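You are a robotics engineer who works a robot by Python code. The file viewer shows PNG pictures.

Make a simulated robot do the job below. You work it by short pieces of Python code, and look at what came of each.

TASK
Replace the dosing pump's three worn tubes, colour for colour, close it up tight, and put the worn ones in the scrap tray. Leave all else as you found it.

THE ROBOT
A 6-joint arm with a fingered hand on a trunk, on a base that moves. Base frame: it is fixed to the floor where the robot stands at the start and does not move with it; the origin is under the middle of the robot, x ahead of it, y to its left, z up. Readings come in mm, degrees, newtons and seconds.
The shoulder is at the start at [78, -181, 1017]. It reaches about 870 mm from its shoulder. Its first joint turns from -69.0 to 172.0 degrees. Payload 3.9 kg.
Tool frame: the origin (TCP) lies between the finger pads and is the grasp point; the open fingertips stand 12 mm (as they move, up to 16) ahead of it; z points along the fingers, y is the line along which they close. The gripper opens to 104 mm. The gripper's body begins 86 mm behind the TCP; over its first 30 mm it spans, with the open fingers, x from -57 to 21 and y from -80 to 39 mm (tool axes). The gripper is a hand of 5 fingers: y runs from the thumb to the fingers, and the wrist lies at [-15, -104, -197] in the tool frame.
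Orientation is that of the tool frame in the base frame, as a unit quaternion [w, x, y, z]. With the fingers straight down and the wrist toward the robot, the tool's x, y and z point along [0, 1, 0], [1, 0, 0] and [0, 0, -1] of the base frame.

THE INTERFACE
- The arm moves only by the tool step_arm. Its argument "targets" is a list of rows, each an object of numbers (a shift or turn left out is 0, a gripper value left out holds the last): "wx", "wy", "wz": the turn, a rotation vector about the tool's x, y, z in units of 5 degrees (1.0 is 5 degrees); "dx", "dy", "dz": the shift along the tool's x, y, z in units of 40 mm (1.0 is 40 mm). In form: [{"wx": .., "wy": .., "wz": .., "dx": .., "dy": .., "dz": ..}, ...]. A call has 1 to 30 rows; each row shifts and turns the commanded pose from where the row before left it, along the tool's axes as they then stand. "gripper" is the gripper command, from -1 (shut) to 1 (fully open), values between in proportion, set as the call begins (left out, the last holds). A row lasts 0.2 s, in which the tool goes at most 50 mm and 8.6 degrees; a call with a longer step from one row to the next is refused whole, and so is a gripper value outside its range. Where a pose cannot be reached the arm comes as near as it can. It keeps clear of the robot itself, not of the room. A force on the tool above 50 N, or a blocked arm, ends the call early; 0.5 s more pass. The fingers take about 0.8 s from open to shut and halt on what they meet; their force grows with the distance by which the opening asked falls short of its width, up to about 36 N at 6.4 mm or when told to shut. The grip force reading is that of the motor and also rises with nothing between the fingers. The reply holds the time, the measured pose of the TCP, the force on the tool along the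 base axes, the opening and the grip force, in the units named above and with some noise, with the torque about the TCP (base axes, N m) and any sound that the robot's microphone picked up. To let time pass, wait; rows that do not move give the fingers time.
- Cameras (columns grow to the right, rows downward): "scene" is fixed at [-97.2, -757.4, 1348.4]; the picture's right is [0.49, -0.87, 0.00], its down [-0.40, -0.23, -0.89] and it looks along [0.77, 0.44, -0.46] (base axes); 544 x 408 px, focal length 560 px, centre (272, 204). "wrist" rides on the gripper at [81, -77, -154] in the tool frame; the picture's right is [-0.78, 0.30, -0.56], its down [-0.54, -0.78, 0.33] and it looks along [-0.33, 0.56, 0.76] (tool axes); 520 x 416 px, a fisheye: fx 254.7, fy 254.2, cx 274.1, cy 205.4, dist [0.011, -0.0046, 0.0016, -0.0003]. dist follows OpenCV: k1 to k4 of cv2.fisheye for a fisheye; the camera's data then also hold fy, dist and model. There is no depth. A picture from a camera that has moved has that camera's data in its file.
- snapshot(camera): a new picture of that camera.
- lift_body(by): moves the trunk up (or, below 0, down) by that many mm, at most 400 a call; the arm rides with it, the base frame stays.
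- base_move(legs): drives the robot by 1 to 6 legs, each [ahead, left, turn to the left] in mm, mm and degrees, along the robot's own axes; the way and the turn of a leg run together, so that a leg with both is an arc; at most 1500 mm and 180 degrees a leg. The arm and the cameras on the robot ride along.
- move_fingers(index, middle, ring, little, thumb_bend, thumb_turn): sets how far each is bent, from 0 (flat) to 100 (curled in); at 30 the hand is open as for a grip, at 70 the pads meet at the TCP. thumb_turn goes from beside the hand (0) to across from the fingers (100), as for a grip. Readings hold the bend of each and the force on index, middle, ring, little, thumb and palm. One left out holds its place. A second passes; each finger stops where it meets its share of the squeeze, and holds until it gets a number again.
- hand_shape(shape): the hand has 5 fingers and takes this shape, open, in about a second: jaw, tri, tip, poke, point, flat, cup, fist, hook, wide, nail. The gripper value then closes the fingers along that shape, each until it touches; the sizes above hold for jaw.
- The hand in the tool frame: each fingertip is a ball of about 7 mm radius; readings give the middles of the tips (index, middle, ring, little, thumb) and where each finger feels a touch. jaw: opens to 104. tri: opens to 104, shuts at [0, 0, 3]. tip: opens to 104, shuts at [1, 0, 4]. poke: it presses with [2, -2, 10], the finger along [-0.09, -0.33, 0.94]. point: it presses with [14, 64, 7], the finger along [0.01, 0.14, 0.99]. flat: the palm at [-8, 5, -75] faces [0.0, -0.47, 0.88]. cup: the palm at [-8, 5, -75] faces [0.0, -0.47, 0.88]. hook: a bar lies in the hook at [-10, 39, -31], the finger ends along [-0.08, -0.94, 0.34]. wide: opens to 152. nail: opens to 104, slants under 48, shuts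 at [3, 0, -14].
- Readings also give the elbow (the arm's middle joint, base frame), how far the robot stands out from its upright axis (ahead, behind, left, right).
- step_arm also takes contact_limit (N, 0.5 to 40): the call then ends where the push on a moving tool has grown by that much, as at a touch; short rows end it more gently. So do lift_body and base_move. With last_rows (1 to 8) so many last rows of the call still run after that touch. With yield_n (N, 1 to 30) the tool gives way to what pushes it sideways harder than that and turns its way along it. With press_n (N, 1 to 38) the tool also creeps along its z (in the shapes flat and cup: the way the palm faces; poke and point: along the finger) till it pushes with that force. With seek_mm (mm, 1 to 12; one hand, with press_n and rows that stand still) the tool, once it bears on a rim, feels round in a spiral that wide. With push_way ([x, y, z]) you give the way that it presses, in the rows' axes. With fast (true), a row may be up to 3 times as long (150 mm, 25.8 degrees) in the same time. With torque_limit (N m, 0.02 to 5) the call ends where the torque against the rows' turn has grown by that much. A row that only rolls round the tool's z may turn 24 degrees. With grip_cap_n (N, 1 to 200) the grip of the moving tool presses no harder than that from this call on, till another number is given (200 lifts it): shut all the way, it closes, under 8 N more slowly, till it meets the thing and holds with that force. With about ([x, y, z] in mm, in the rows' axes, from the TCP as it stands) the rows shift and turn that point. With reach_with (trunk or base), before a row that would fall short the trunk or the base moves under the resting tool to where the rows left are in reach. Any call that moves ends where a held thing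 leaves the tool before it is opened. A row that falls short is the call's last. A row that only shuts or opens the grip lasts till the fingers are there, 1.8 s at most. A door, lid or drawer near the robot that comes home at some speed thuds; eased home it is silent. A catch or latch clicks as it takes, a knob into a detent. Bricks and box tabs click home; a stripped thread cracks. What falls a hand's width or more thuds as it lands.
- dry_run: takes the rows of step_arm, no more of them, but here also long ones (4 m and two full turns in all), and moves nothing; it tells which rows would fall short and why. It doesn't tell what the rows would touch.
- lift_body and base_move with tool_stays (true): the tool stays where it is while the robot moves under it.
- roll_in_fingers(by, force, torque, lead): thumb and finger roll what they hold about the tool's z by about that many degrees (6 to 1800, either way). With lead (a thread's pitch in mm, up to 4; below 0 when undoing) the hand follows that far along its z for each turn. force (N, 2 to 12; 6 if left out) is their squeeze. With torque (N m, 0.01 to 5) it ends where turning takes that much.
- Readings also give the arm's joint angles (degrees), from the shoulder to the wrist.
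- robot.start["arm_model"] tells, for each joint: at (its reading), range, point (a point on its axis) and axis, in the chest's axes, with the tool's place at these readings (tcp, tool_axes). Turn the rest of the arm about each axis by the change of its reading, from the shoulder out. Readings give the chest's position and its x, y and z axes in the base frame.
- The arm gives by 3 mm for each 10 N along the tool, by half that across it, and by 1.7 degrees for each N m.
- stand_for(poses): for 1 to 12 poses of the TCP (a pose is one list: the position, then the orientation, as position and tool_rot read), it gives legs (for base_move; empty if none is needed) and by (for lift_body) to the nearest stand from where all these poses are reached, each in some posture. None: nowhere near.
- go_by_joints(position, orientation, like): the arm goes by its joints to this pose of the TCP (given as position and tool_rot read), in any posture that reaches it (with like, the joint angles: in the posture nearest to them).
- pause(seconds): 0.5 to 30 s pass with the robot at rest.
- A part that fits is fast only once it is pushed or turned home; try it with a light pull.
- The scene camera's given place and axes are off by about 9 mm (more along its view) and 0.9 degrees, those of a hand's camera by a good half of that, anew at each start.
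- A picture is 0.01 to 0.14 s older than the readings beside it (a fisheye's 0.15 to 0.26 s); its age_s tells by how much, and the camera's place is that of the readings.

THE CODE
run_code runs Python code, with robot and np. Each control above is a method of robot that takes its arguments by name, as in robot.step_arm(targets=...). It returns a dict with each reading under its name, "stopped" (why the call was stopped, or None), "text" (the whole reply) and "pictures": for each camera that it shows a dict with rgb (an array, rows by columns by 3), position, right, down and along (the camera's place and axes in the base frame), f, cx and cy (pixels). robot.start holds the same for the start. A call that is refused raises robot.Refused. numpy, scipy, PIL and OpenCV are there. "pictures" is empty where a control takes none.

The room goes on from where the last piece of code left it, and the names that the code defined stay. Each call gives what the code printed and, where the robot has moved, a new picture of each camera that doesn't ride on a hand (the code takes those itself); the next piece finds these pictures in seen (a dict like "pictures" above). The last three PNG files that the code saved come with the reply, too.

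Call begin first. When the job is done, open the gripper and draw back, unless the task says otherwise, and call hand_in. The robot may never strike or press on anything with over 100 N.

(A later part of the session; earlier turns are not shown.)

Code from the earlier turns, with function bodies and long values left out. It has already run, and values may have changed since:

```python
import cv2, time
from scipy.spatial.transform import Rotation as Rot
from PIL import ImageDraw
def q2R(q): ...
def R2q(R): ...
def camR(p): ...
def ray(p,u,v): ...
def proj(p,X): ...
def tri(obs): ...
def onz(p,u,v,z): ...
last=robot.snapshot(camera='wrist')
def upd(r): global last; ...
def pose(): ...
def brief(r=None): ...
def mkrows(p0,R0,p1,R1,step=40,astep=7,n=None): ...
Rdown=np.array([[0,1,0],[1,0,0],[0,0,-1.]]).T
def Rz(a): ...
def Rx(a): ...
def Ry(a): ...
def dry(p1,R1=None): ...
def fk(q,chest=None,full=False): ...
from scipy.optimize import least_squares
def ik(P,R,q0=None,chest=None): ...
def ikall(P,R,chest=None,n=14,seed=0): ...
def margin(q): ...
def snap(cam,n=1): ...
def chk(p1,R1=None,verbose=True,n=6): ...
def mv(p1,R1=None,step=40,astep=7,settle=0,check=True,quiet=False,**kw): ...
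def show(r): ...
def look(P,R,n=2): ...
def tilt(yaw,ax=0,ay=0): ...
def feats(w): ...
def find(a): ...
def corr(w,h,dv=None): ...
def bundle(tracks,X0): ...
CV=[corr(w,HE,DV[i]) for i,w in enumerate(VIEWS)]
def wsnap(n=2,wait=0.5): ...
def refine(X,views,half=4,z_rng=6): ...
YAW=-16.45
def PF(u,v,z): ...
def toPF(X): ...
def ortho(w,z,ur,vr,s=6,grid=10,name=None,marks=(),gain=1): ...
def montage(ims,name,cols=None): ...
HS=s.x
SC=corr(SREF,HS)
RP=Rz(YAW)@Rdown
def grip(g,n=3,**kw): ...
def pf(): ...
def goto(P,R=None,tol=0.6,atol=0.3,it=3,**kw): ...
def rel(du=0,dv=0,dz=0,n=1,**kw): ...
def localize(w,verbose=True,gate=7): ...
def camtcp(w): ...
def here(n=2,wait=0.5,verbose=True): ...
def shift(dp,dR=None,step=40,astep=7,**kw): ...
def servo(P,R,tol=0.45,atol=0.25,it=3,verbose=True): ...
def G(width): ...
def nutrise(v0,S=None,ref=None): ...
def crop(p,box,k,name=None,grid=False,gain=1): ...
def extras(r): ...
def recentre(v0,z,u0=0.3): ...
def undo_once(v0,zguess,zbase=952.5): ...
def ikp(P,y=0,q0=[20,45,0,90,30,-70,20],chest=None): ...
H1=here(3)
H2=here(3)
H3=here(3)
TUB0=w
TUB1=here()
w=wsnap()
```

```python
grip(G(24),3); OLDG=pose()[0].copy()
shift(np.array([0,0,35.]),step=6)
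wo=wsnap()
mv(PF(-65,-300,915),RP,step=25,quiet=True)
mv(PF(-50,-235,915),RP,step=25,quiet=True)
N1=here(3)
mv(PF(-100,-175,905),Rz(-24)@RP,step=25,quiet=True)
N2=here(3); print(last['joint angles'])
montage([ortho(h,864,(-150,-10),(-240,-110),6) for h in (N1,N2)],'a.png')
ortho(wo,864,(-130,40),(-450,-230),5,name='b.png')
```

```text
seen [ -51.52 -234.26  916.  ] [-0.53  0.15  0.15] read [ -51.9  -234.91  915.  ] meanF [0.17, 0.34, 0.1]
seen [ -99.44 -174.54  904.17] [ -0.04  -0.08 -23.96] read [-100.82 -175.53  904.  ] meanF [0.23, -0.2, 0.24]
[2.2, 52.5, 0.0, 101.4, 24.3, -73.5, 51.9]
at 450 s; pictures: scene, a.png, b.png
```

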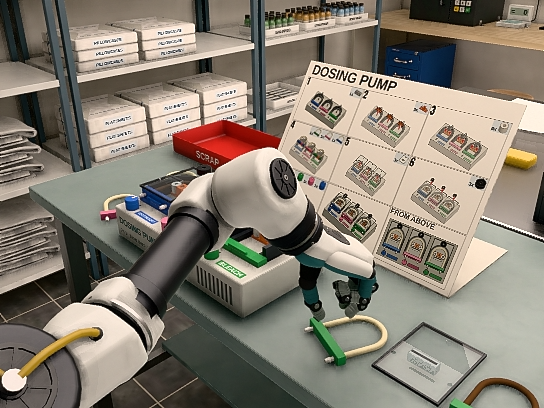

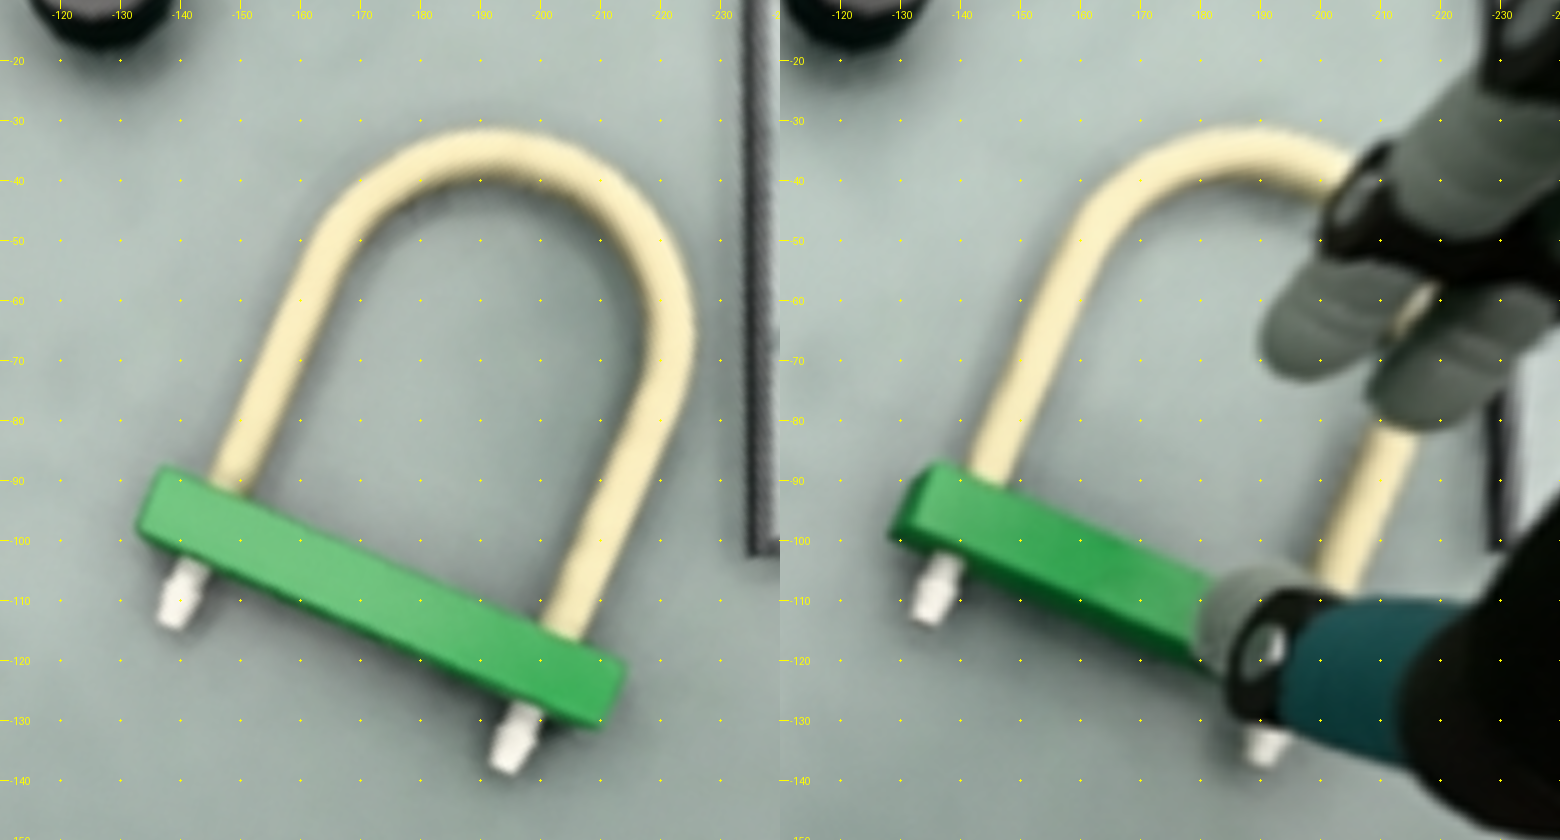

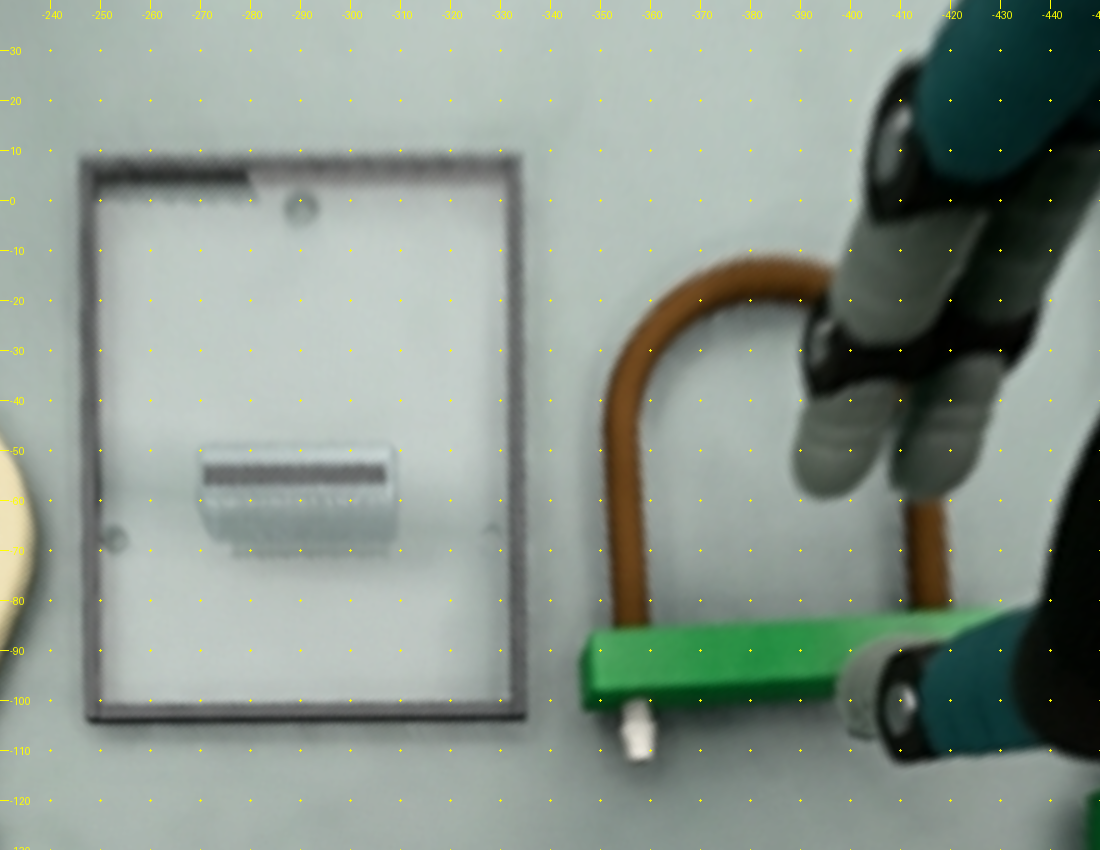

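```python
from scipy.ndimage import map_coordinates, gaussian_filter
TS=dict(R=30.6,L=50.3,c=-7.5,r=4.0,hw=6.0,hl=42.0)
def tube_pts(S=TS):
    pts=[]
    for sgn in (1,-1):
        for a in np.arange(12,S['L'],4.): pts.append(([a/50*S['L'],sgn*S['R'],S['c']],[1,0,0]))
    for t in np.radians(np.arange(-86,87,7.5)): pts.append(([S['L']+S['R']*np.cos(t),S['R']*np.sin(t),S['c']],[-np.sin(t),np.cos(t),0]))
    return pts
def tube_model(S=TS):
    M=[]
    for sgn in (1,-1):
        for f in np.linspace(.3,.97,9):
            for s in (1,-1): M.append(([f*S['L'],sgn*S['R'],S['c']],[1,0,0],s*S['r']))
    for t in np.radians(np.arange(-86,87,7.5)):
        for s in (1,-1): M.append(([S['L']+S['R']*np.cos(t),S['R']*np.sin(t),S['c']],[-np.sin(t),np.cos(t),0],s*S['r']))
    for b in np.linspace(-.95,.95,24):
        for s in (1,-1): M.append(([s*S['hw'],b*S['hl'],0],[0,1,0],0))
    for a in np.linspace(-.7,.7,6):
        for s in (1,-1): M.append(([a*S['hw'],s*S['hl'],0],[1,0,0],0))
    return np.array([m[0] for m in M],float),np.array([m[1] for m in M],float),np.array([m[2] for m in M],float)
def oframe(x):  # x: u,v,z, rotvec (deg, pump axes)
    return PF(*x[:3]),Rz(YAW)@Rot.from_rotvec(np.radians(x[3:6])).as_matrix()
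def mproj(w,x,M):
    o,R=oframe(x);X=o+M[0]@R.T;Tn=M[1]@R.T
    n=np.cross(Tn,X-w['position']);n/=np.linalg.norm(n,axis=1)[:,None];X=X+n*M[2][:,None]
    a=proj(w,X);b=proj(w,X+Tn*.5);t=b-a;t/=np.linalg.norm(t,axis=1)[:,None]
    return a,np.stack([-t[:,1],t[:,0]],1)
HM=np.full((416,520),255,np.uint8)
cv2.fillPoly(HM,[np.array([[258,236],[266,222],[268,210],[283,198],[290,186],[335,152],[380,148],[520,235],[520,416],[410,416],[365,305],[300,310],[286,290],[262,286],[254,272],[256,258],[270,255],[296,260],[300,254],[290,256],[278,246],[268,247]])],0)
def edges(w,a,n,rng=3,hm=HM):
    im=w.setdefault('_f',gaussian_filter(np.sqrt(w['rgb'].astype(float))*16,(.6,.6,0)))
    s=np.arange(-rng-1,rng+1.01,.25);P=a[:,None]+s[None,:,None]*n[:,None]
    V=np.stack([map_coordinates(im[...,c],[P[...,1],P[...,0]],order=3,mode='nearest') for c in range(3)],-1)
    g=np.linalg.norm(V[:,4:]-V[:,:-4],axis=2);ss=s[2:-2]
    pk=np.zeros_like(g,bool);pk[:,1:-1]=(g[:,1:-1]>=g[:,:-2])&(g[:,1:-1]>=g[:,2:])
    sc=np.where(pk,np.minimum(g,25)*np.exp(-(ss/rng)**2),0);k=sc.argmax(1);ii=np.arange(len(a))
    ok=(g[ii,k]>6)&(sc[ii,k]>0)&(a[:,0]>3)&(a[:,0]<w['rgb'].shape[1]-4)&(a[:,1]>3)&(a[:,1]<w['rgb'].shape[0]-4)
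    if w.get('model')=='fisheye' and hm is not None: ok&=hm[np.clip(a[:,1].astype(int),0,415),np.clip(a[:,0].astype(int),0,519)]>0
    return a+ss[k][:,None]*n,ok
def fit(ws,x0,model=tube_model,S=TS,free=(),prior=(5,5,3,5,5,8),rngs=(4,3,2,1.5,1.5),hm=HM):
    x0=np.array(x0,float);x=np.r_[x0,[S[k] for k in free]]
    def MM(x): return model({**S,**dict(zip(free,x[6:]))})
    for rng in rngs:
        E=[]
        for w in ws:
            a,n=mproj(w,x,MM(x));e,ok=edges(w,a,n,rng,hm);E.append((e,n,ok))
        def f(x):
            M=MM(x);return np.concatenate([(((mproj(w,x,M)[0]-e)*n).sum(1)[ok])/.3 for w,(e,n,ok) in zip(ws,E)]+[(x[:6]-x0)/np.array(prior)])
        s=least_squares(f,x,loss='cauchy',f_scale=max(1,rng-1));x=s.x
    print('fit',x,'n',len(s.fun)-6,'med px',round(float(np.median(np.abs(s.fun[:-6]))*.3),2))
    return x
def overlay(w,x,M,k=5,pad=15,name=None,gain=1.2):
    a,n=mproj(w,x,M);box=tuple(int(v) for v in (a[:,0].min()-pad,a[:,1].min()-pad,a[:,0].max()+pad,a[:,1].max()+pad))
    im=crop(w,box,k,gain=gain);d=ImageDraw.Draw(im)
    for u,v in a:
        X=(u-box[0]+.5)*k;Y=(v-box[1]+.5)*k;d.ellipse([X-1.5,Y-1.5,X+1.5,Y+1.5],fill=(255,0,0))
    if name: im.save(name)
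    return im
xs=fit([H1,H2,H3],[-101.5,.5,934.5,0,0,0],free=('R','L','c','r','hw','hl'))
xn=fit([N1,N2,CV[5],CV[3]],[-109.5,-173.5,863,0,0,-23.2],free=('R','L','c','r','hw','hl'))
montage([overlay(H2,xs,tube_model({**TS,**dict(zip(('R','L','c','r','hw','hl'),xs[6:]))})),overlay(N2,xn,tube_model({**TS,**dict(zip(('R','L','c','r','hw','hl'),xn[6:]))}))],'a.png')
```

```text
fit [-101.59    0.54  934.58   -0.15   -2.06   -0.04   32.     49.68  -10.94    3.77    6.13   42.31] n 414 med px 0.24
fit [-108.84 -173.42  864.03   -0.49    0.46  -23.35   31.8    51.5   -10.35    3.4     5.96   42.74] n 437 med px 0.25
at 450 s; pictures: a.png
```

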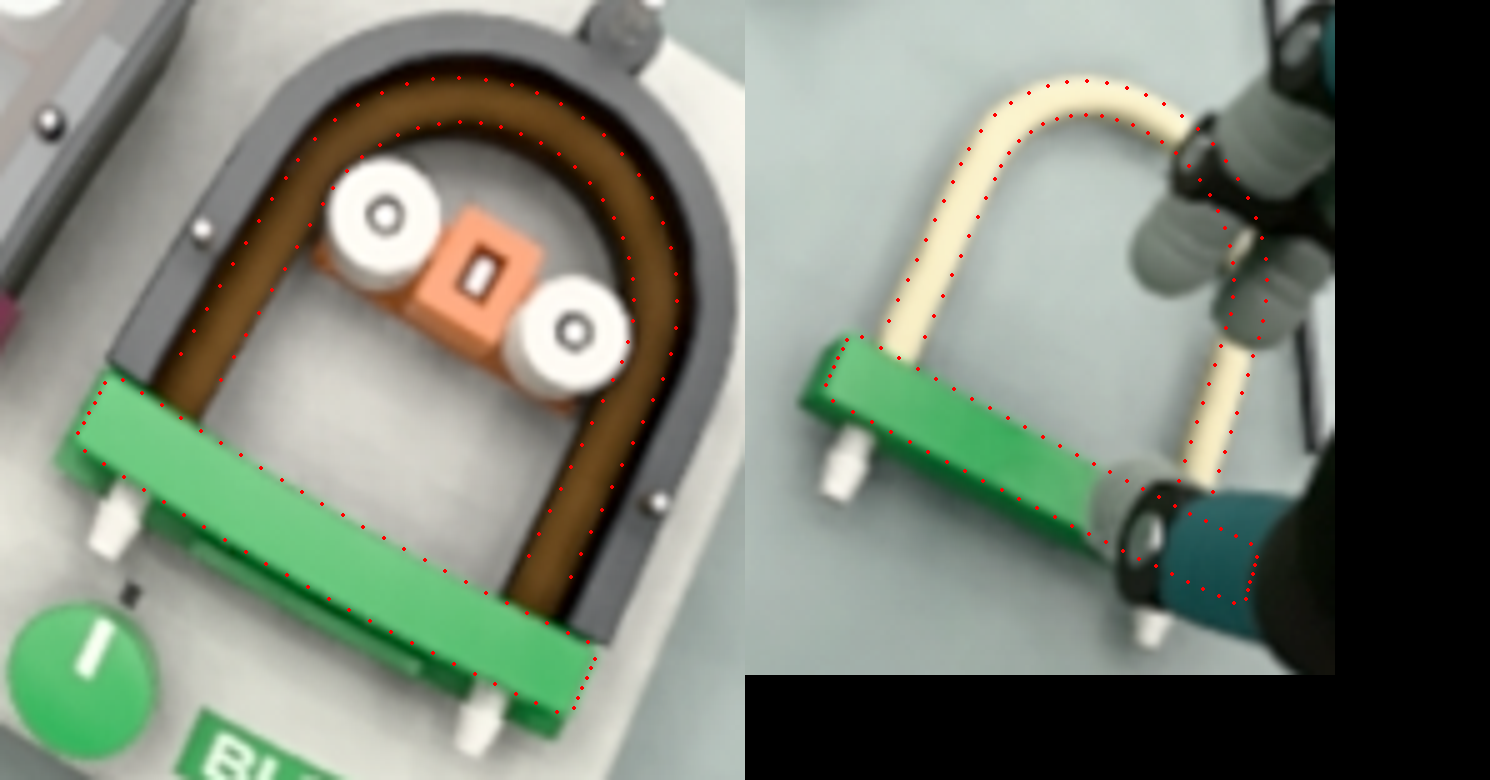

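```python
TS.update(R=31.9,L=51.0,c=-10.3,r=3.5,hw=6.0,hl=42.6)
xn=fit([N1,N2],[-108.9,-173.4,864,0,0,-23.3],prior=(3,3,.3,.3,.3,3))
Rg=Rz(xn[5])@RP
grip(G(22),2)
mv(PF(xn[0],xn[1],882),Rg,quiet=True)
w=wsnap(); x=fit([w],xn,prior=(3,3,.1,.1,.1,3)); P,R=camtcp(w); print('rel',toPF(P)-x[:3])
shift(Rz(YAW)@np.array([x[0]-toPF(P)[0],x[1]-toPF(P)[1],0]),Rz(x[5])@RP@R.T)
r=shift(np.array([0,0,-22.]),step=1.5,contact_limit=2); brief()
w=wsnap(); x=fit([w],xn,prior=(3,3,.1,.1,.1,3)); P,R=camtcp(w); print('rel',toPF(P)-x[:3],last['mean force'])
r=grip(-1,1,grip_cap_n=10); grip(-1,3); brief(); print(last['fingertips'],last.get('touch'),last.get('mean force'))
shift(np.array([0,0,10.]),step=2); shift(np.array([0,0,25.]),step=6); brief()
def inhand(w,model=tube_model,S=TS,off=(0,0,0.5),x0=None,prior=(2,2,2,3,5,4)):
    P,R=camtcp(w); F=R@Rdown.T   # object frame when held square
    if x0 is None: o=P+F@np.array(off);Ro=F
    else: o=P+R@x0[0];Ro=R@x0[1]
    x=fit([w],np.r_[toPF(o),np.degrees(Rot.from_matrix(Rz(YAW).T@Ro).as_rotvec())],model,S,prior=prior,rngs=(6,4,3,2,1.5,1.5))
    o,Ro=oframe(x); print('in hand: offset',F.T@(o-P),'rot',np.degrees(Rot.from_matrix(F.T@Ro).as_rotvec()))
    return (R.T@(o-P),R.T@Ro),x
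w=wsnap(3); IH,x=inhand(w); overlay(w,x,tube_model(),name='a.png',k=6)
```

```text
fit [-108.9  -173.37  863.93   -0.46    0.22  -23.4 ] n 230 med px 0.24
fit [-110.33 -173.7   863.92   -0.43   -0.75  -23.38] n 76 med px 0.13
rel [ 3.02  0.13 19.43]
  >> ["stopped in row 15: the force on the tool changed by as much as was asked; the commanded pose now lies on the row's line, as far along as the tool got"]
t 457.6 pos [438.6, -529.6, 862.5] F [0.9, -0.1, -1.3] T [0.01, -0.02, 0.03] w 21.1 ff [0.0, 0.1, 0.0, 0.1, 0.1, 0.0] stop stopped in row 15: the force on the tool changed by as much as was asked; the commanded pose now lies on the row's line, as far along as the tool got
fit [-108.83 -174.8   863.94   -0.45   -0.69  -23.09] n 66 med px 0.23
rel [-0.24  1.91 -0.56] [0.2, -0.22, -0.06]
t 460.2 pos [438.6, -529.6, 862.7] F [-0.7, 0.2, 2.9] T [0.04, 0.0, 0.01] w 5.2 ff [6.4, 4.3, 0.0, 0.1, 10.6, 0.0] stop None
[[9.6, 9.0, 5.1], [-9.2, 10.1, 4.0], [-24.8, -6.6, -64.1], [-37.1, -5.7, -68.2], [0.2, -12.4, 3.0]] [[7.9, 4.9, 5.1], [-8.4, 5.1, 4.4], None, None, [0.1, -8.0, 3.6]] [0.1, -0.18, 1.61]
t 463.1 pos [437.9, -530.0, 898.0] F [0.0, 1.1, 0.3] T [-0.01, -0.01, 0.01] w 5.1 ff [5.9, 4.2, 0.0, 0.0, 10.0, 0.0] stop None
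fit [-111.29 -176.8   895.47   -0.94   -2.03  -19.81] n 68 med px 0.23
in hand: offset [-0.28 -2.77 -2.16] rot [-0.55 -2.16  3.38]
at 464 s; pictures: scene, a.png
```

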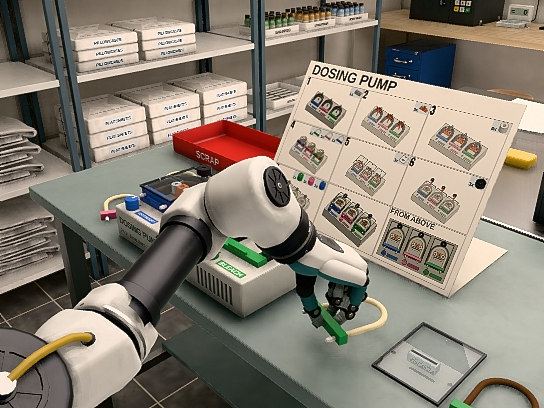

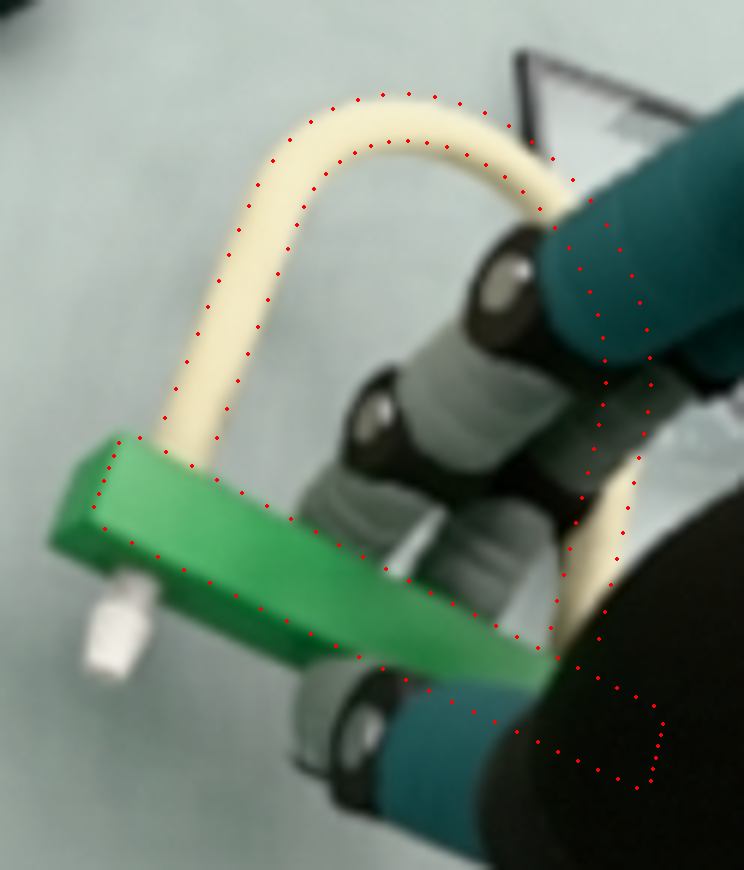

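```python
crop(w,(200,140,340,300),7,'b.png',grid=10,gain=1.3)
WIH=w
```

```text
at 464 s; pictures: b.png
```

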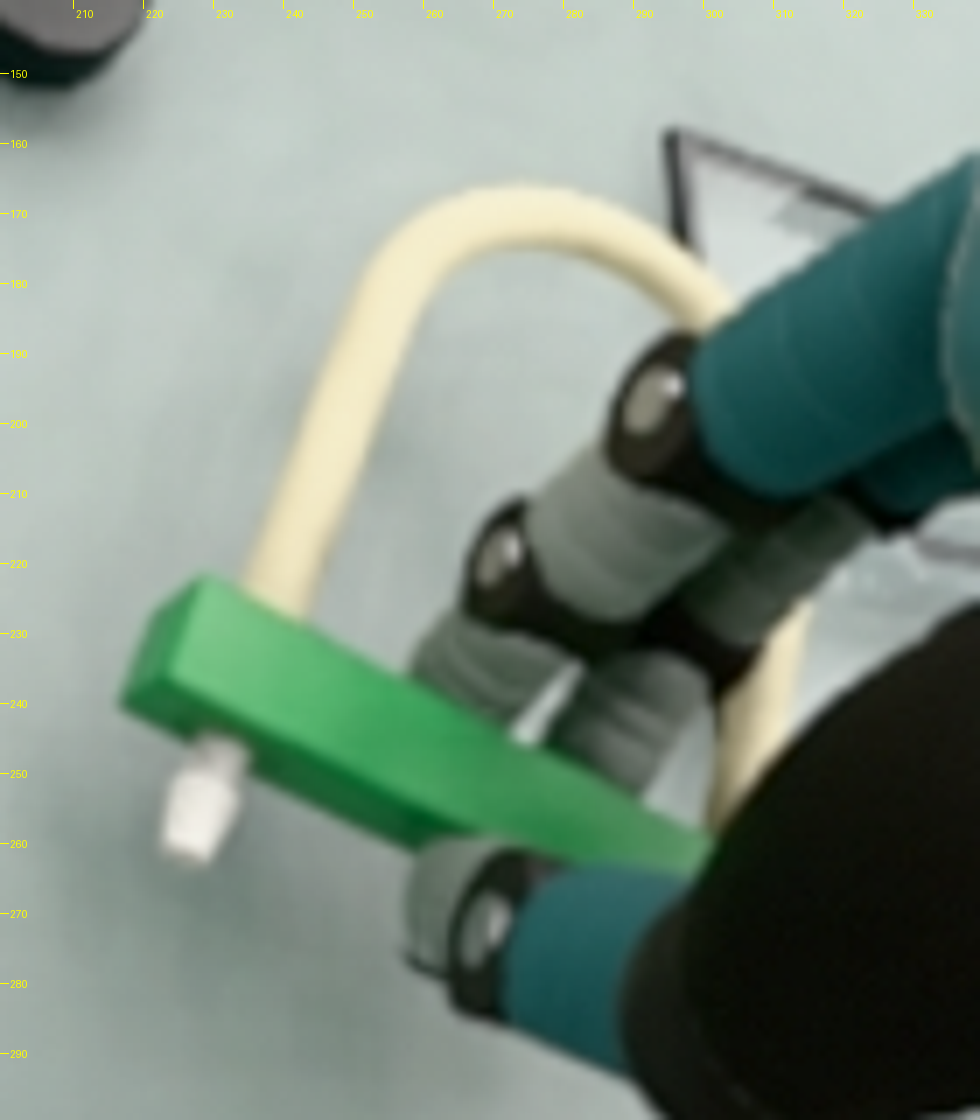

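```python
HM=np.full((416,520),255,np.uint8)
cv2.fillPoly(HM,[np.array([[259,231],[264,224],[265,214],[274,207],[284,199],[287,188],[298,184],[338,158],[380,148],[520,235],[520,416],[410,416],[365,305],[300,310],[286,293],[262,287],[254,276],[256,261],[264,256],[276,258],[298,260],[305,252],[316,236],[316,226],[311,227],[301,240],[295,245],[290,247],[276,240],[270,238]])],0)
TS['h']=14.0
_tm=tube_model
def tube_model2(S=TS):
    a,b,c=_tm(S);M=[]
    for bb in np.linspace(.05,.95,12): M.append(([-S['hw'],bb*S['hl'],-S['h']],[0,1,0],0))
    for aa in np.linspace(-.7,.7,5): M.append(([aa*S['hw'],S['hl'],-S['h']],[1,0,0],0))
    for cc in np.linspace(.2,.8,4): M.append(([S['hw'],S['hl'],-cc*S['h']],[0,0,1],0))
    return np.r_[a,[m[0] for m in M]],np.r_[b,[m[1] for m in M]],np.r_[c,[m[2] for m in M]]
def inhand(w,model=tube_model2,S=TS,off=(0,0,0.0),x0=None,prior=(2,2,2,3,5,4),rngs=(6,4,3,2,2,1.5,1.5)):
    P,R=camtcp(w); F=R@Rdown.T
    if x0 is None: o=P+F@np.array(off);Ro=F
    else: o=P+R@x0[0];Ro=R@x0[1]
    x=fit([w],np.r_[toPF(o),np.degrees(Rot.from_matrix(Rz(YAW).T@Ro).as_rotvec())],model,S,prior=prior,rngs=rngs,hm=HM)
    o,Ro=oframe(x); print('in hand: offset',F.T@(o-P),'rot',np.degrees(Rot.from_matrix(F.T@Ro).as_rotvec()))
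    return (R.T@(o-P),R.T@Ro),x
IH,x=inhand(WIH); 
IH1,x1=inhand(TUB1); IH0,x0=inhand(TUB0)
montage([overlay(WIH,x,tube_model2(),k=6),overlay(TUB1,x1,tube_model2(),k=6)],'a.png')
```

```text
fit [-111.34 -176.86  895.27   -0.73   -2.23  -19.77] n 105 med px 0.22
in hand: offset [-0.3  -2.84 -2.37] rot [-0.3  -2.32  3.42]
fit [-102.51   -0.7   981.28   -0.46   -2.69    0.74] n 106 med px 0.25
in hand: offset [-1.17 -0.28  0.28] rot [-0.55 -2.91  0.63]
fit [-103.42    0.51  934.67    0.49   -6.37   -0.84] n 102 med px 0.38
in hand: offset [-1.65  0.18 -0.52] rot [ 0.36 -6.56 -0.96]
at 464 s; pictures: a.png
```

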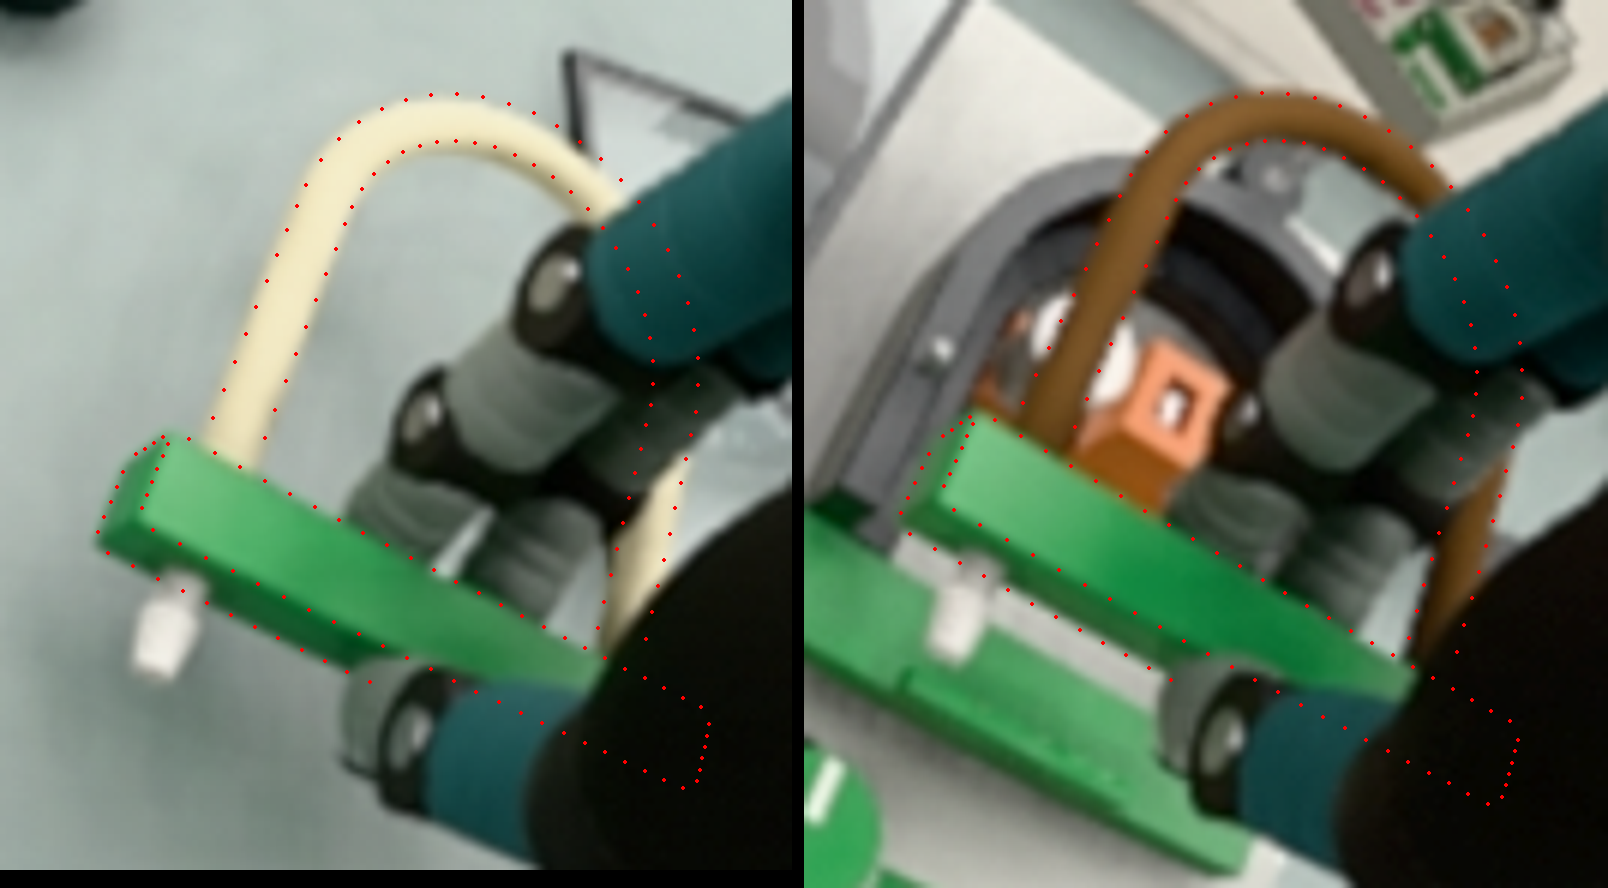

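```python
res=[]
for off in [(0,0,0),(-1,-1,0),(-1,-1.5,1),(-2,0,1),(0,-3,-3)]:
    for rz in (0,3):
        P,R=camtcp(WIH);F=R@Rdown.T
        ih,x=inhand(WIH,x0=(R.T@F@np.array(off,float),R.T@F@Rz(rz)@Ry(-3)),rngs=(3,2,2,1.5,1.5))
S=snap('scene',4); S=corr(S,HS)
xr=fit([SC],xn,prior=(3,3,.1,.3,.3,1),rngs=(2,1.5,1))
print('scene offset on table',xr-xn)
xsn=fit([S],x,prior=(3,3,3,2,3,3),rngs=(2,1.5,1))
montage([overlay(SC,xr,tube_model(),k=9),overlay(S,x,tube_model(),k=9)],'a.png')
```

```text
fit [-111.38 -176.81  895.34   -0.79   -2.24  -19.82] n 105 med px 0.22
in hand: offset [-0.35 -2.81 -2.3 ] rot [-0.36 -2.34  3.37]
fit [-111.31 -176.88  895.22   -0.74   -2.26  -19.76] n 105 med px 0.23
in hand: offset [-0.27 -2.85 -2.42] rot [-0.31 -2.36  3.43]
fit [-111.36 -176.81  895.34   -0.82   -2.26  -19.81] n 105 med px 0.24
in hand: offset [-0.34 -2.8  -2.3 ] rot [-0.38 -2.37  3.38]
fit [-111.37 -176.81  895.38   -0.85   -2.23  -19.79] n 105 med px 0.24
in hand: offset [-0.35 -2.8  -2.25] rot [-0.42 -2.34  3.4 ]
fit [-111.33 -176.87  895.24   -0.76   -2.26  -19.78] n 105 med px 0.24
in hand: offset [-0.29 -2.84 -2.4 ] rot [-0.33 -2.36  3.41]
fit [-111.38 -176.8   895.41   -0.76   -2.18  -19.79] n 105 med px 0.23
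in hand: offset [-0.36 -2.8  -2.23] rot [-0.34 -2.28  3.4 ]
fit [-111.37 -176.82  895.38   -0.77   -2.2   -19.8 ] n 105 med px 0.24
in hand: offset [-0.34 -2.81 -2.26] rot [-0.35 -2.3   3.4 ]
fit [-111.35 -176.86  895.28   -0.7    -2.23  -19.76] n 105 med px 0.22
in hand: offset [-0.31 -2.84 -2.36] rot [-0.27 -2.32  3.43]
fit [-111.25 -176.99  894.98   -0.8    -2.35  -19.78] n 105 med px 0.23
in hand: offset [-0.16 -2.92 -2.66] rot [-0.35 -2.45  3.42]
fit [-111.37 -176.8   895.39   -0.71   -2.18  -19.82] n 105 med px 0.22
in hand: offset [-0.35 -2.79 -2.24] rot [-0.3  -2.27  3.38]
fit [-108.88 -172.43  863.92    0.01   -0.68  -23.  ] n 140 med px 0.24
scene offset on table [ 0.03  0.94 -0.01  0.46 -0.9   0.4 ]
fit [-110.75 -176.33  893.91   -0.44   -0.52  -19.48] n 98 med px 0.3
at 464 s; pictures: a.png
```

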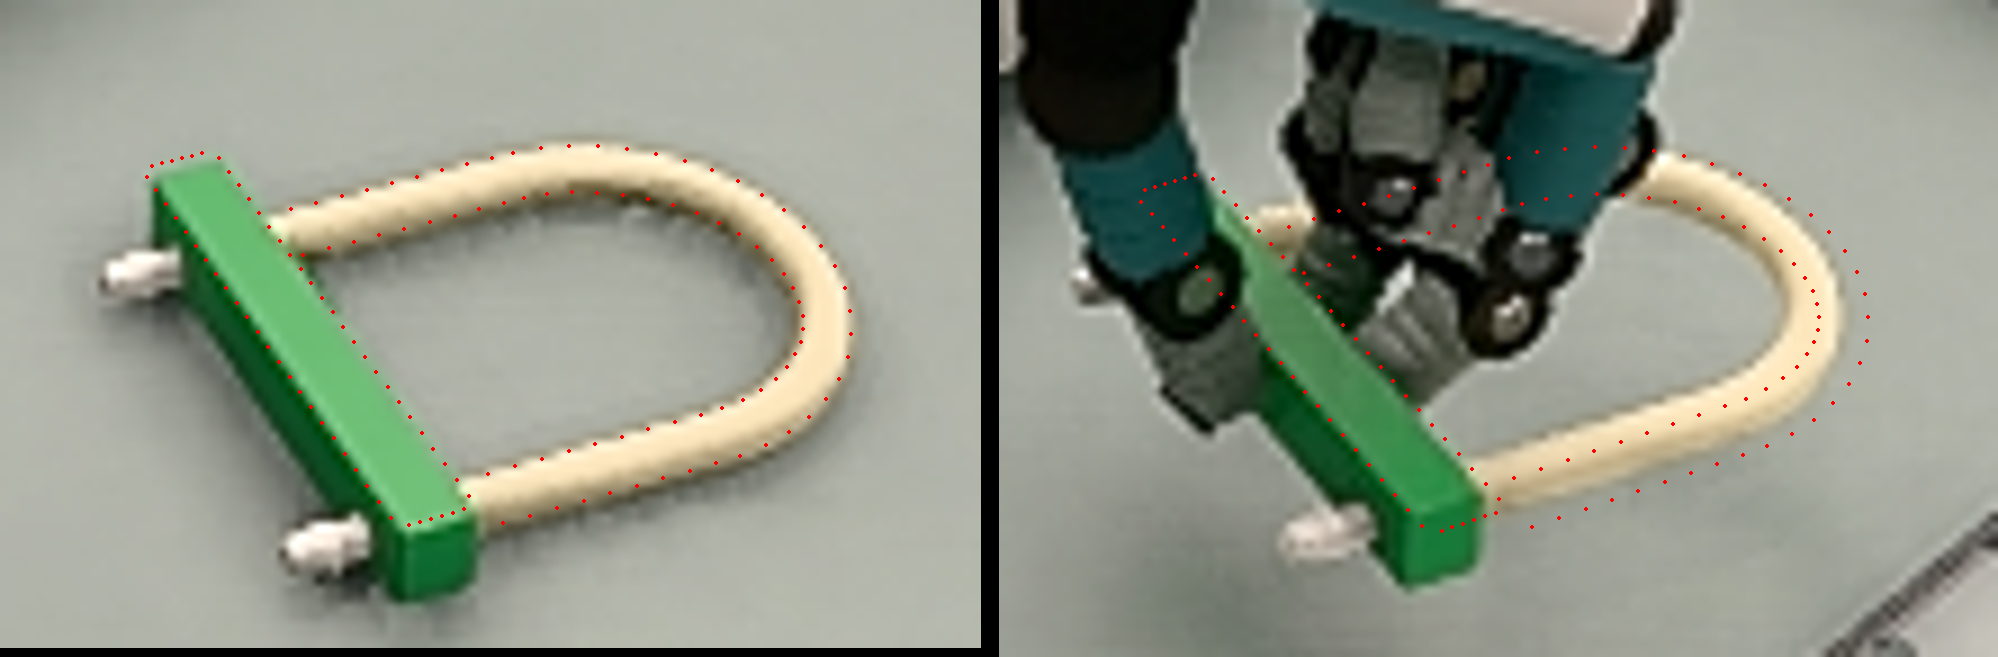

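```python
def edges(w,a,n,rng=3,hm=HM,typ=None):
    if '_f2' not in w:
        L=np.log(gaussian_filter(w['rgb'].astype(float),(.5,.5,0))+12)
        w['_f2']=np.stack([L.mean(2)*60,(L[...,0]-L[...,2])*110,(L[...,1]-(L[...,0]+L[...,2])/2)*60],-1)
    im=w['_f2']
    s=np.arange(-rng-1,rng+1.01,.25);P=a[:,None]+s[None,:,None]*n[:,None]
    V=np.stack([map_coordinates(im[...,c],[P[...,1],P[...,0]],order=3,mode='nearest') for c in range(3)],-1)
    D=V[:,4:]-V[:,:-4]
    g=np.linalg.norm(D,axis=2);ss=s[2:-2]
    if typ is not None:
        m=typ[0]!=0
        g[m]=np.maximum(D[m][...,1]*typ[1][m][:,None],0)*1.5
    pk=np.zeros_like(g,bool);pk[:,1:-1]=(g[:,1:-1]>=g[:,:-2])&(g[:,1:-1]>=g[:,2:])
    sc=np.where(pk,np.minimum(g,25)*np.exp(-(ss/rng)**2),0);k=sc.argmax(1);ii=np.arange(len(a))
    ok=(g[ii,k]>3.5)&(sc[ii,k]>0)&(a[:,0]>3)&(a[:,0]<w['rgb'].shape[1]-4)&(a[:,1]>3)&(a[:,1]<w['rgb'].shape[0]-4)
    if w.get('model')=='fisheye' and hm is not None: ok&=hm[np.clip(a[:,1].astype(int),0,415),np.clip(a[:,0].astype(int),0,519)]>0
    return a+ss[k][:,None]*n,ok
def fit(ws,x0,model=tube_model,S=TS,free=(),prior=(5,5,3,5,5,8),rngs=(4,3,2,1.5,1.5),hm='def',quiet=False):
    hm=HM if isinstance(hm,str) else hm
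    x0=np.array(x0,float)[:6];x=np.r_[x0,[S[k] for k in free]]
    def MM(x): return model({**S,**dict(zip(free,x[6:]))})
    for rng in rngs:
        E=[]
        for w in ws:
            M=MM(x);a,n=mproj(w,x,M);ac,_=mproj(w,x,(M[0],M[1],M[2]*0))
            e,ok=edges(w,a,n,rng,hm,(M[2],np.sign(((ac-a)*n).sum(1))));E.append((e,n,ok))
        def f(x):
            M=MM(x);return np.concatenate([(((mproj(w,x,M)[0]-e)*n).sum(1)[ok])/.3 for w,(e,n,ok) in zip(ws,E)])
        r=f(x);pr=np.r_[prior,[50]*len(free)];xp=np.r_[x0,[S[k] for k in free]]
        for it in range(8):
            r=f(x);J=np.array([(f(x+np.eye(len(x))[k]*1e-3)-r)/1e-3 for k in range(len(x))]).T
            wt=1/(1+(r/max(1.2,1.5*rng-1))**2)*0.3
            x=x-np.linalg.solve(J.T@(J*wt[:,None])+np.diag(1/pr**2),J.T@(wt*r)+(x-xp)/pr**2)
    if not quiet: print('fit',x,'n',len(r),'med px',round(float(np.median(np.abs(r))*.3),2))
    return x
FR=('R','L','c','r','hw','hl')
for ws in ([N1],[N2],[CV[5]],[SC],[N1,N2,CV[5],CV[3]]):
    fit(ws,xn,free=('R','L','r','hw','hl'),prior=(3,3,.05,.05,.05,3))
xx=fit([N1,N2,CV[5],CV[3]],xn,free=FR,prior=(3,3,2,.05,1,3))
ih,x=inhand(WIH,prior=(2,2,.7,3,5,4))
x2=fit([WIH,S],x,prior=(3,3,3,2,3,3),rngs=(4,3,2,1.5,1))
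montage([overlay(WIH,x2,tube_model2(),k=6),overlay(S,x2,tube_model(),k=8)],'a.png')
```

```text
fit [-109.1  -173.37  863.93   -0.45    0.22  -23.42   31.72   50.63    4.53    5.91   42.55] n 144 med px 0.04
fit [-108.81 -172.77  863.93   -0.45    0.22  -23.4    31.52   51.57    4.47    5.82   42.31] n 95 med px 0.02
fit [-108.66 -173.46  863.93   -0.46    0.22  -23.27   31.58   50.86    4.79    6.02   44.16] n 99 med px 0.06
fit [-108.74 -171.61  863.93   -0.45    0.21  -23.32   32.27   51.35    4.98    5.86   46.07] n 135 med px 0.21
fit [-108.91 -173.17  863.9    -0.45    0.24  -23.41   31.64   50.91    4.62    5.94   42.68] n 446 med px 0.25
fit [-108.85 -173.51  862.98   -0.45    0.4   -23.43   31.86   51.32  -10.83    4.6     5.96   42.73] n 445 med px 0.25
fit [-112.14 -176.26  897.17   -1.35   -0.07  -20.49] n 102 med px 0.47
in hand: offset [-1.27 -2.6  -0.46] rot [-1.34 -0.34  2.7 ]
fit [-112.81 -174.78  898.61    1.     -0.5   -19.76] n 185 med px 0.3
at 464 s; pictures: a.png
```

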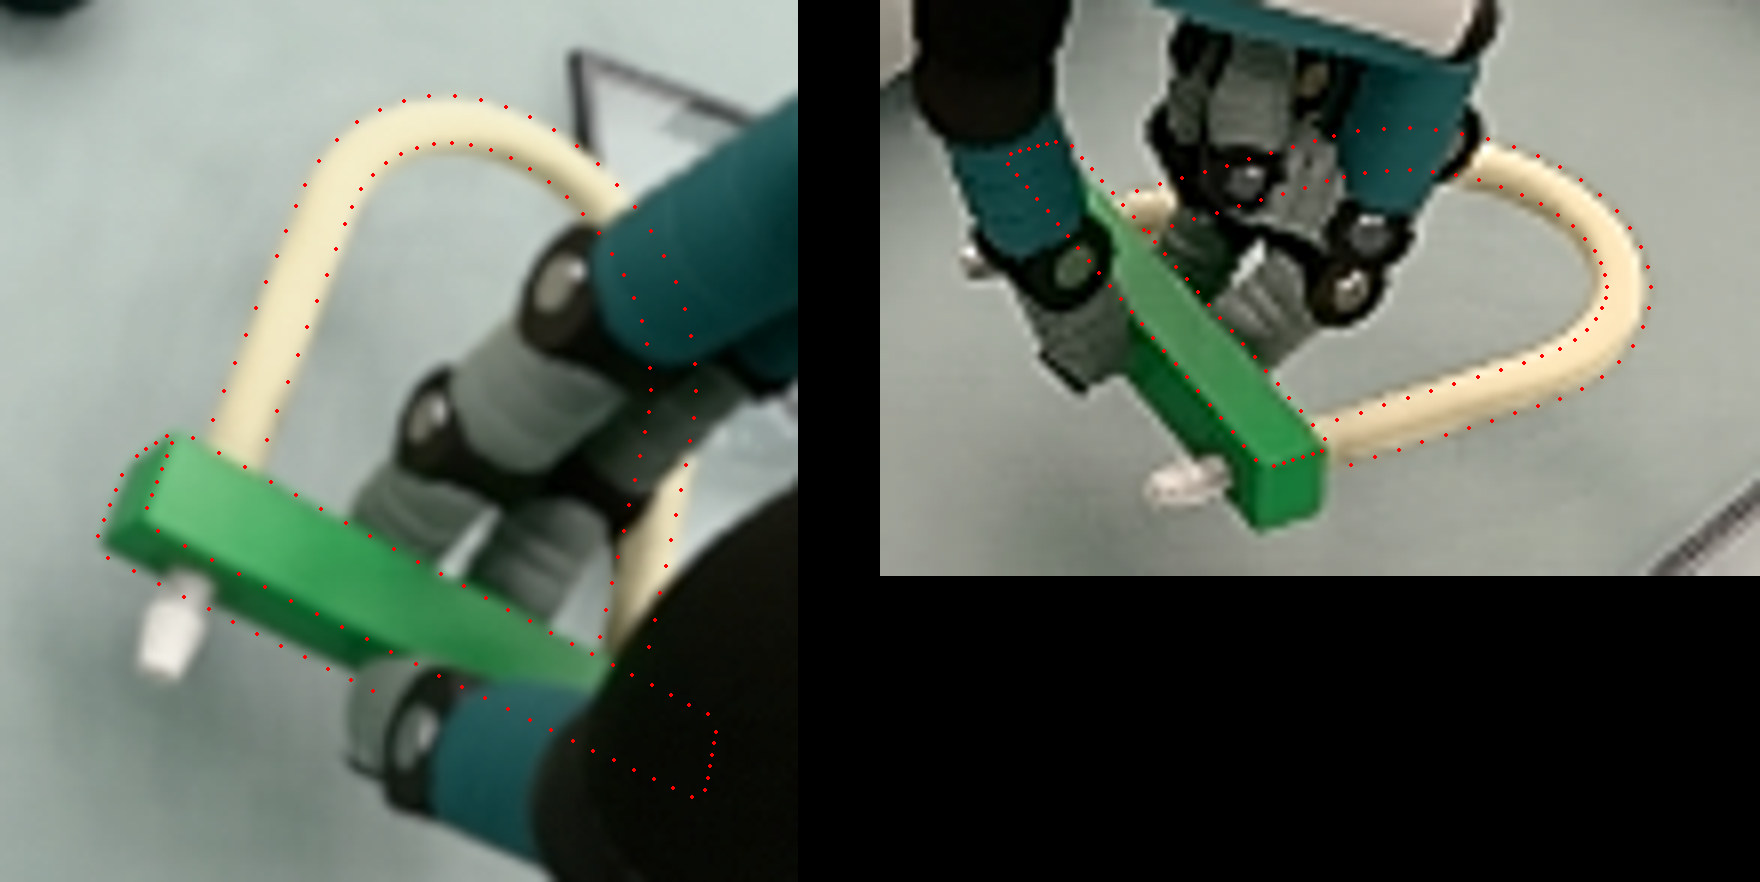

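```python
TS.update(R=31.65,L=51.0,r=4.5,hw=5.9,hl=42.5,c=-10.0)
xx=fit([N2],xn,tube_model2,free=('h','L'),prior=(3,3,.05,.05,.05,3)); TS['h']=float(xx[6])
for ws in ([N1],[N2]): fit(ws,xn,prior=(3,3,3,3,3,3))
ih,x=inhand(WIH,prior=(2,2,2,3,5,4))
x2=fit([WIH,S],x,prior=(3,3,3,2,3,3),rngs=(4,3,2,1.5,1))
x3=fit([WIH],x,tube_model2,free=('L','c','R'),prior=(3,3,3,3,3,3))
montage([overlay(WIH,x,tube_model2(),k=6),overlay(S,x,tube_model(),k=8)],'a.png')
```

```text
fit [-108.83 -172.85  863.93   -0.45    0.22  -23.25    9.78   51.2 ] n 113 med px 0.23
fit [-109.16 -173.36  864.33   -0.2     0.86  -23.44] n 144 med px 0.04
fit [-108.79 -172.92  863.64    0.13   -0.16  -23.3 ] n 95 med px 0.02
fit [-112.14 -175.71  897.44   -0.41   -0.01  -19.81] n 104 med px 0.27
in hand: offset [-1.49 -2.1  -0.2 ] rot [-0.43 -0.09  3.38]
fit [-113.47 -174.13  899.93    1.1     0.35  -20.21] n 210 med px 0.3
fit [-112.75 -175.42  898.93   -2.75    2.56  -21.05   57.06  -13.14   31.57] n 103 med px 0.24
at 464 s; pictures: a.png
```

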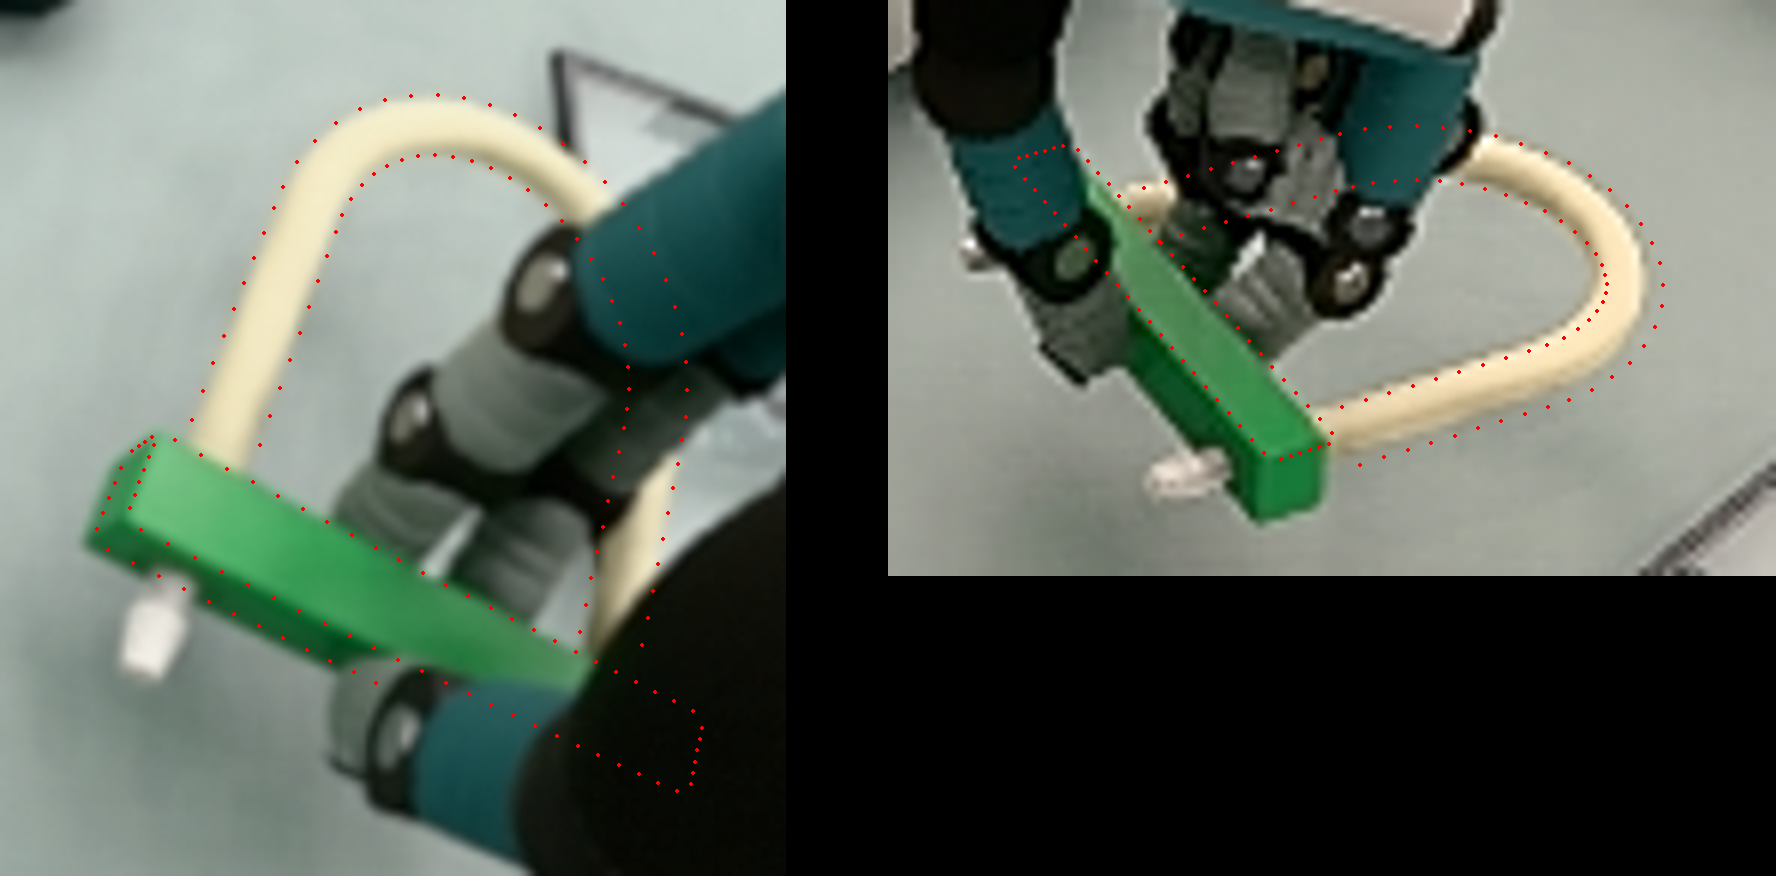

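```python
def tube_model(S=TS):
    M=[]
    for sgn in (1,-1):
        for f in np.linspace(.25,.97,12 if sgn>0 else 20):
            for s in (1,-1): M.append(([f*S['L'],sgn*S['R'],S['c']],[1,0,0],s*S['r']))
    for t in np.radians(np.arange(-86,87,6)):
        for s in (1,-1): M.append(([S['L']+S['R']*np.cos(t),S['R']*np.sin(t),S['c']],[-np.sin(t),np.cos(t),0],s*S['r']))
    for b in np.linspace(-.95,.95,28):
        for s in (1,-1): M.append(([s*S['hw'],b*S['hl'],0],[0,1,0],0))
    for a in np.linspace(-.7,.7,6):
        for s in (1,-1): M.append(([a*S['hw'],s*S['hl'],0],[1,0,0],0))
    return np.array([m[0] for m in M],float),np.array([m[1] for m in M],float),np.array([m[2] for m in M],float)
fit.__defaults__=(tube_model,)+fit.__defaults__[1:]
inhand.__defaults__=(tube_model,)+inhand.__defaults__[1:]
ih,x=inhand(WIH,prior=(2,2,3,3,5,4))
ih,x=inhand(WIH,off=(0,0,.7),prior=(2,2,.5,3,5,4))
a,n=mproj(WIH,x,tube_model());M=tube_model();ac,_=mproj(WIH,x,(M[0],M[1],M[2]*0))
e,ok=edges(WIH,a,n,2,HM,(M[2],np.sign(((ac-a)*n).sum(1))))
im=crop(WIH,(200,150,330,290),8);d=ImageDraw.Draw(im)
for (u,v),(u2,v2),o in zip(a,e,ok):
    if o:
        X=(u-200+.5)*8;Y=(v-150+.5)*8;X2=(u2-200+.5)*8;Y2=(v2-150+.5)*8;d.ellipse([X-2,Y-2,X+2,Y+2],fill=(255,0,0));d.line([X,Y,X2,Y2],fill=(0,0,255),width=2)
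im.save('a.png')
```

```text
fit [-111.28 -176.75  895.61   -1.42   -0.58  -19.56] n 113 med px 0.25
in hand: offset [-0.29 -2.71 -2.03] rot [-1.3  -0.85  3.63]
fit [-112.17 -175.66  898.01   -0.79    0.15  -19.7 ] n 112 med px 0.27
in hand: offset [-1.54 -2.06  0.37] rot [-0.84 -0.01  3.5 ]
at 464 s; pictures: a.png
```

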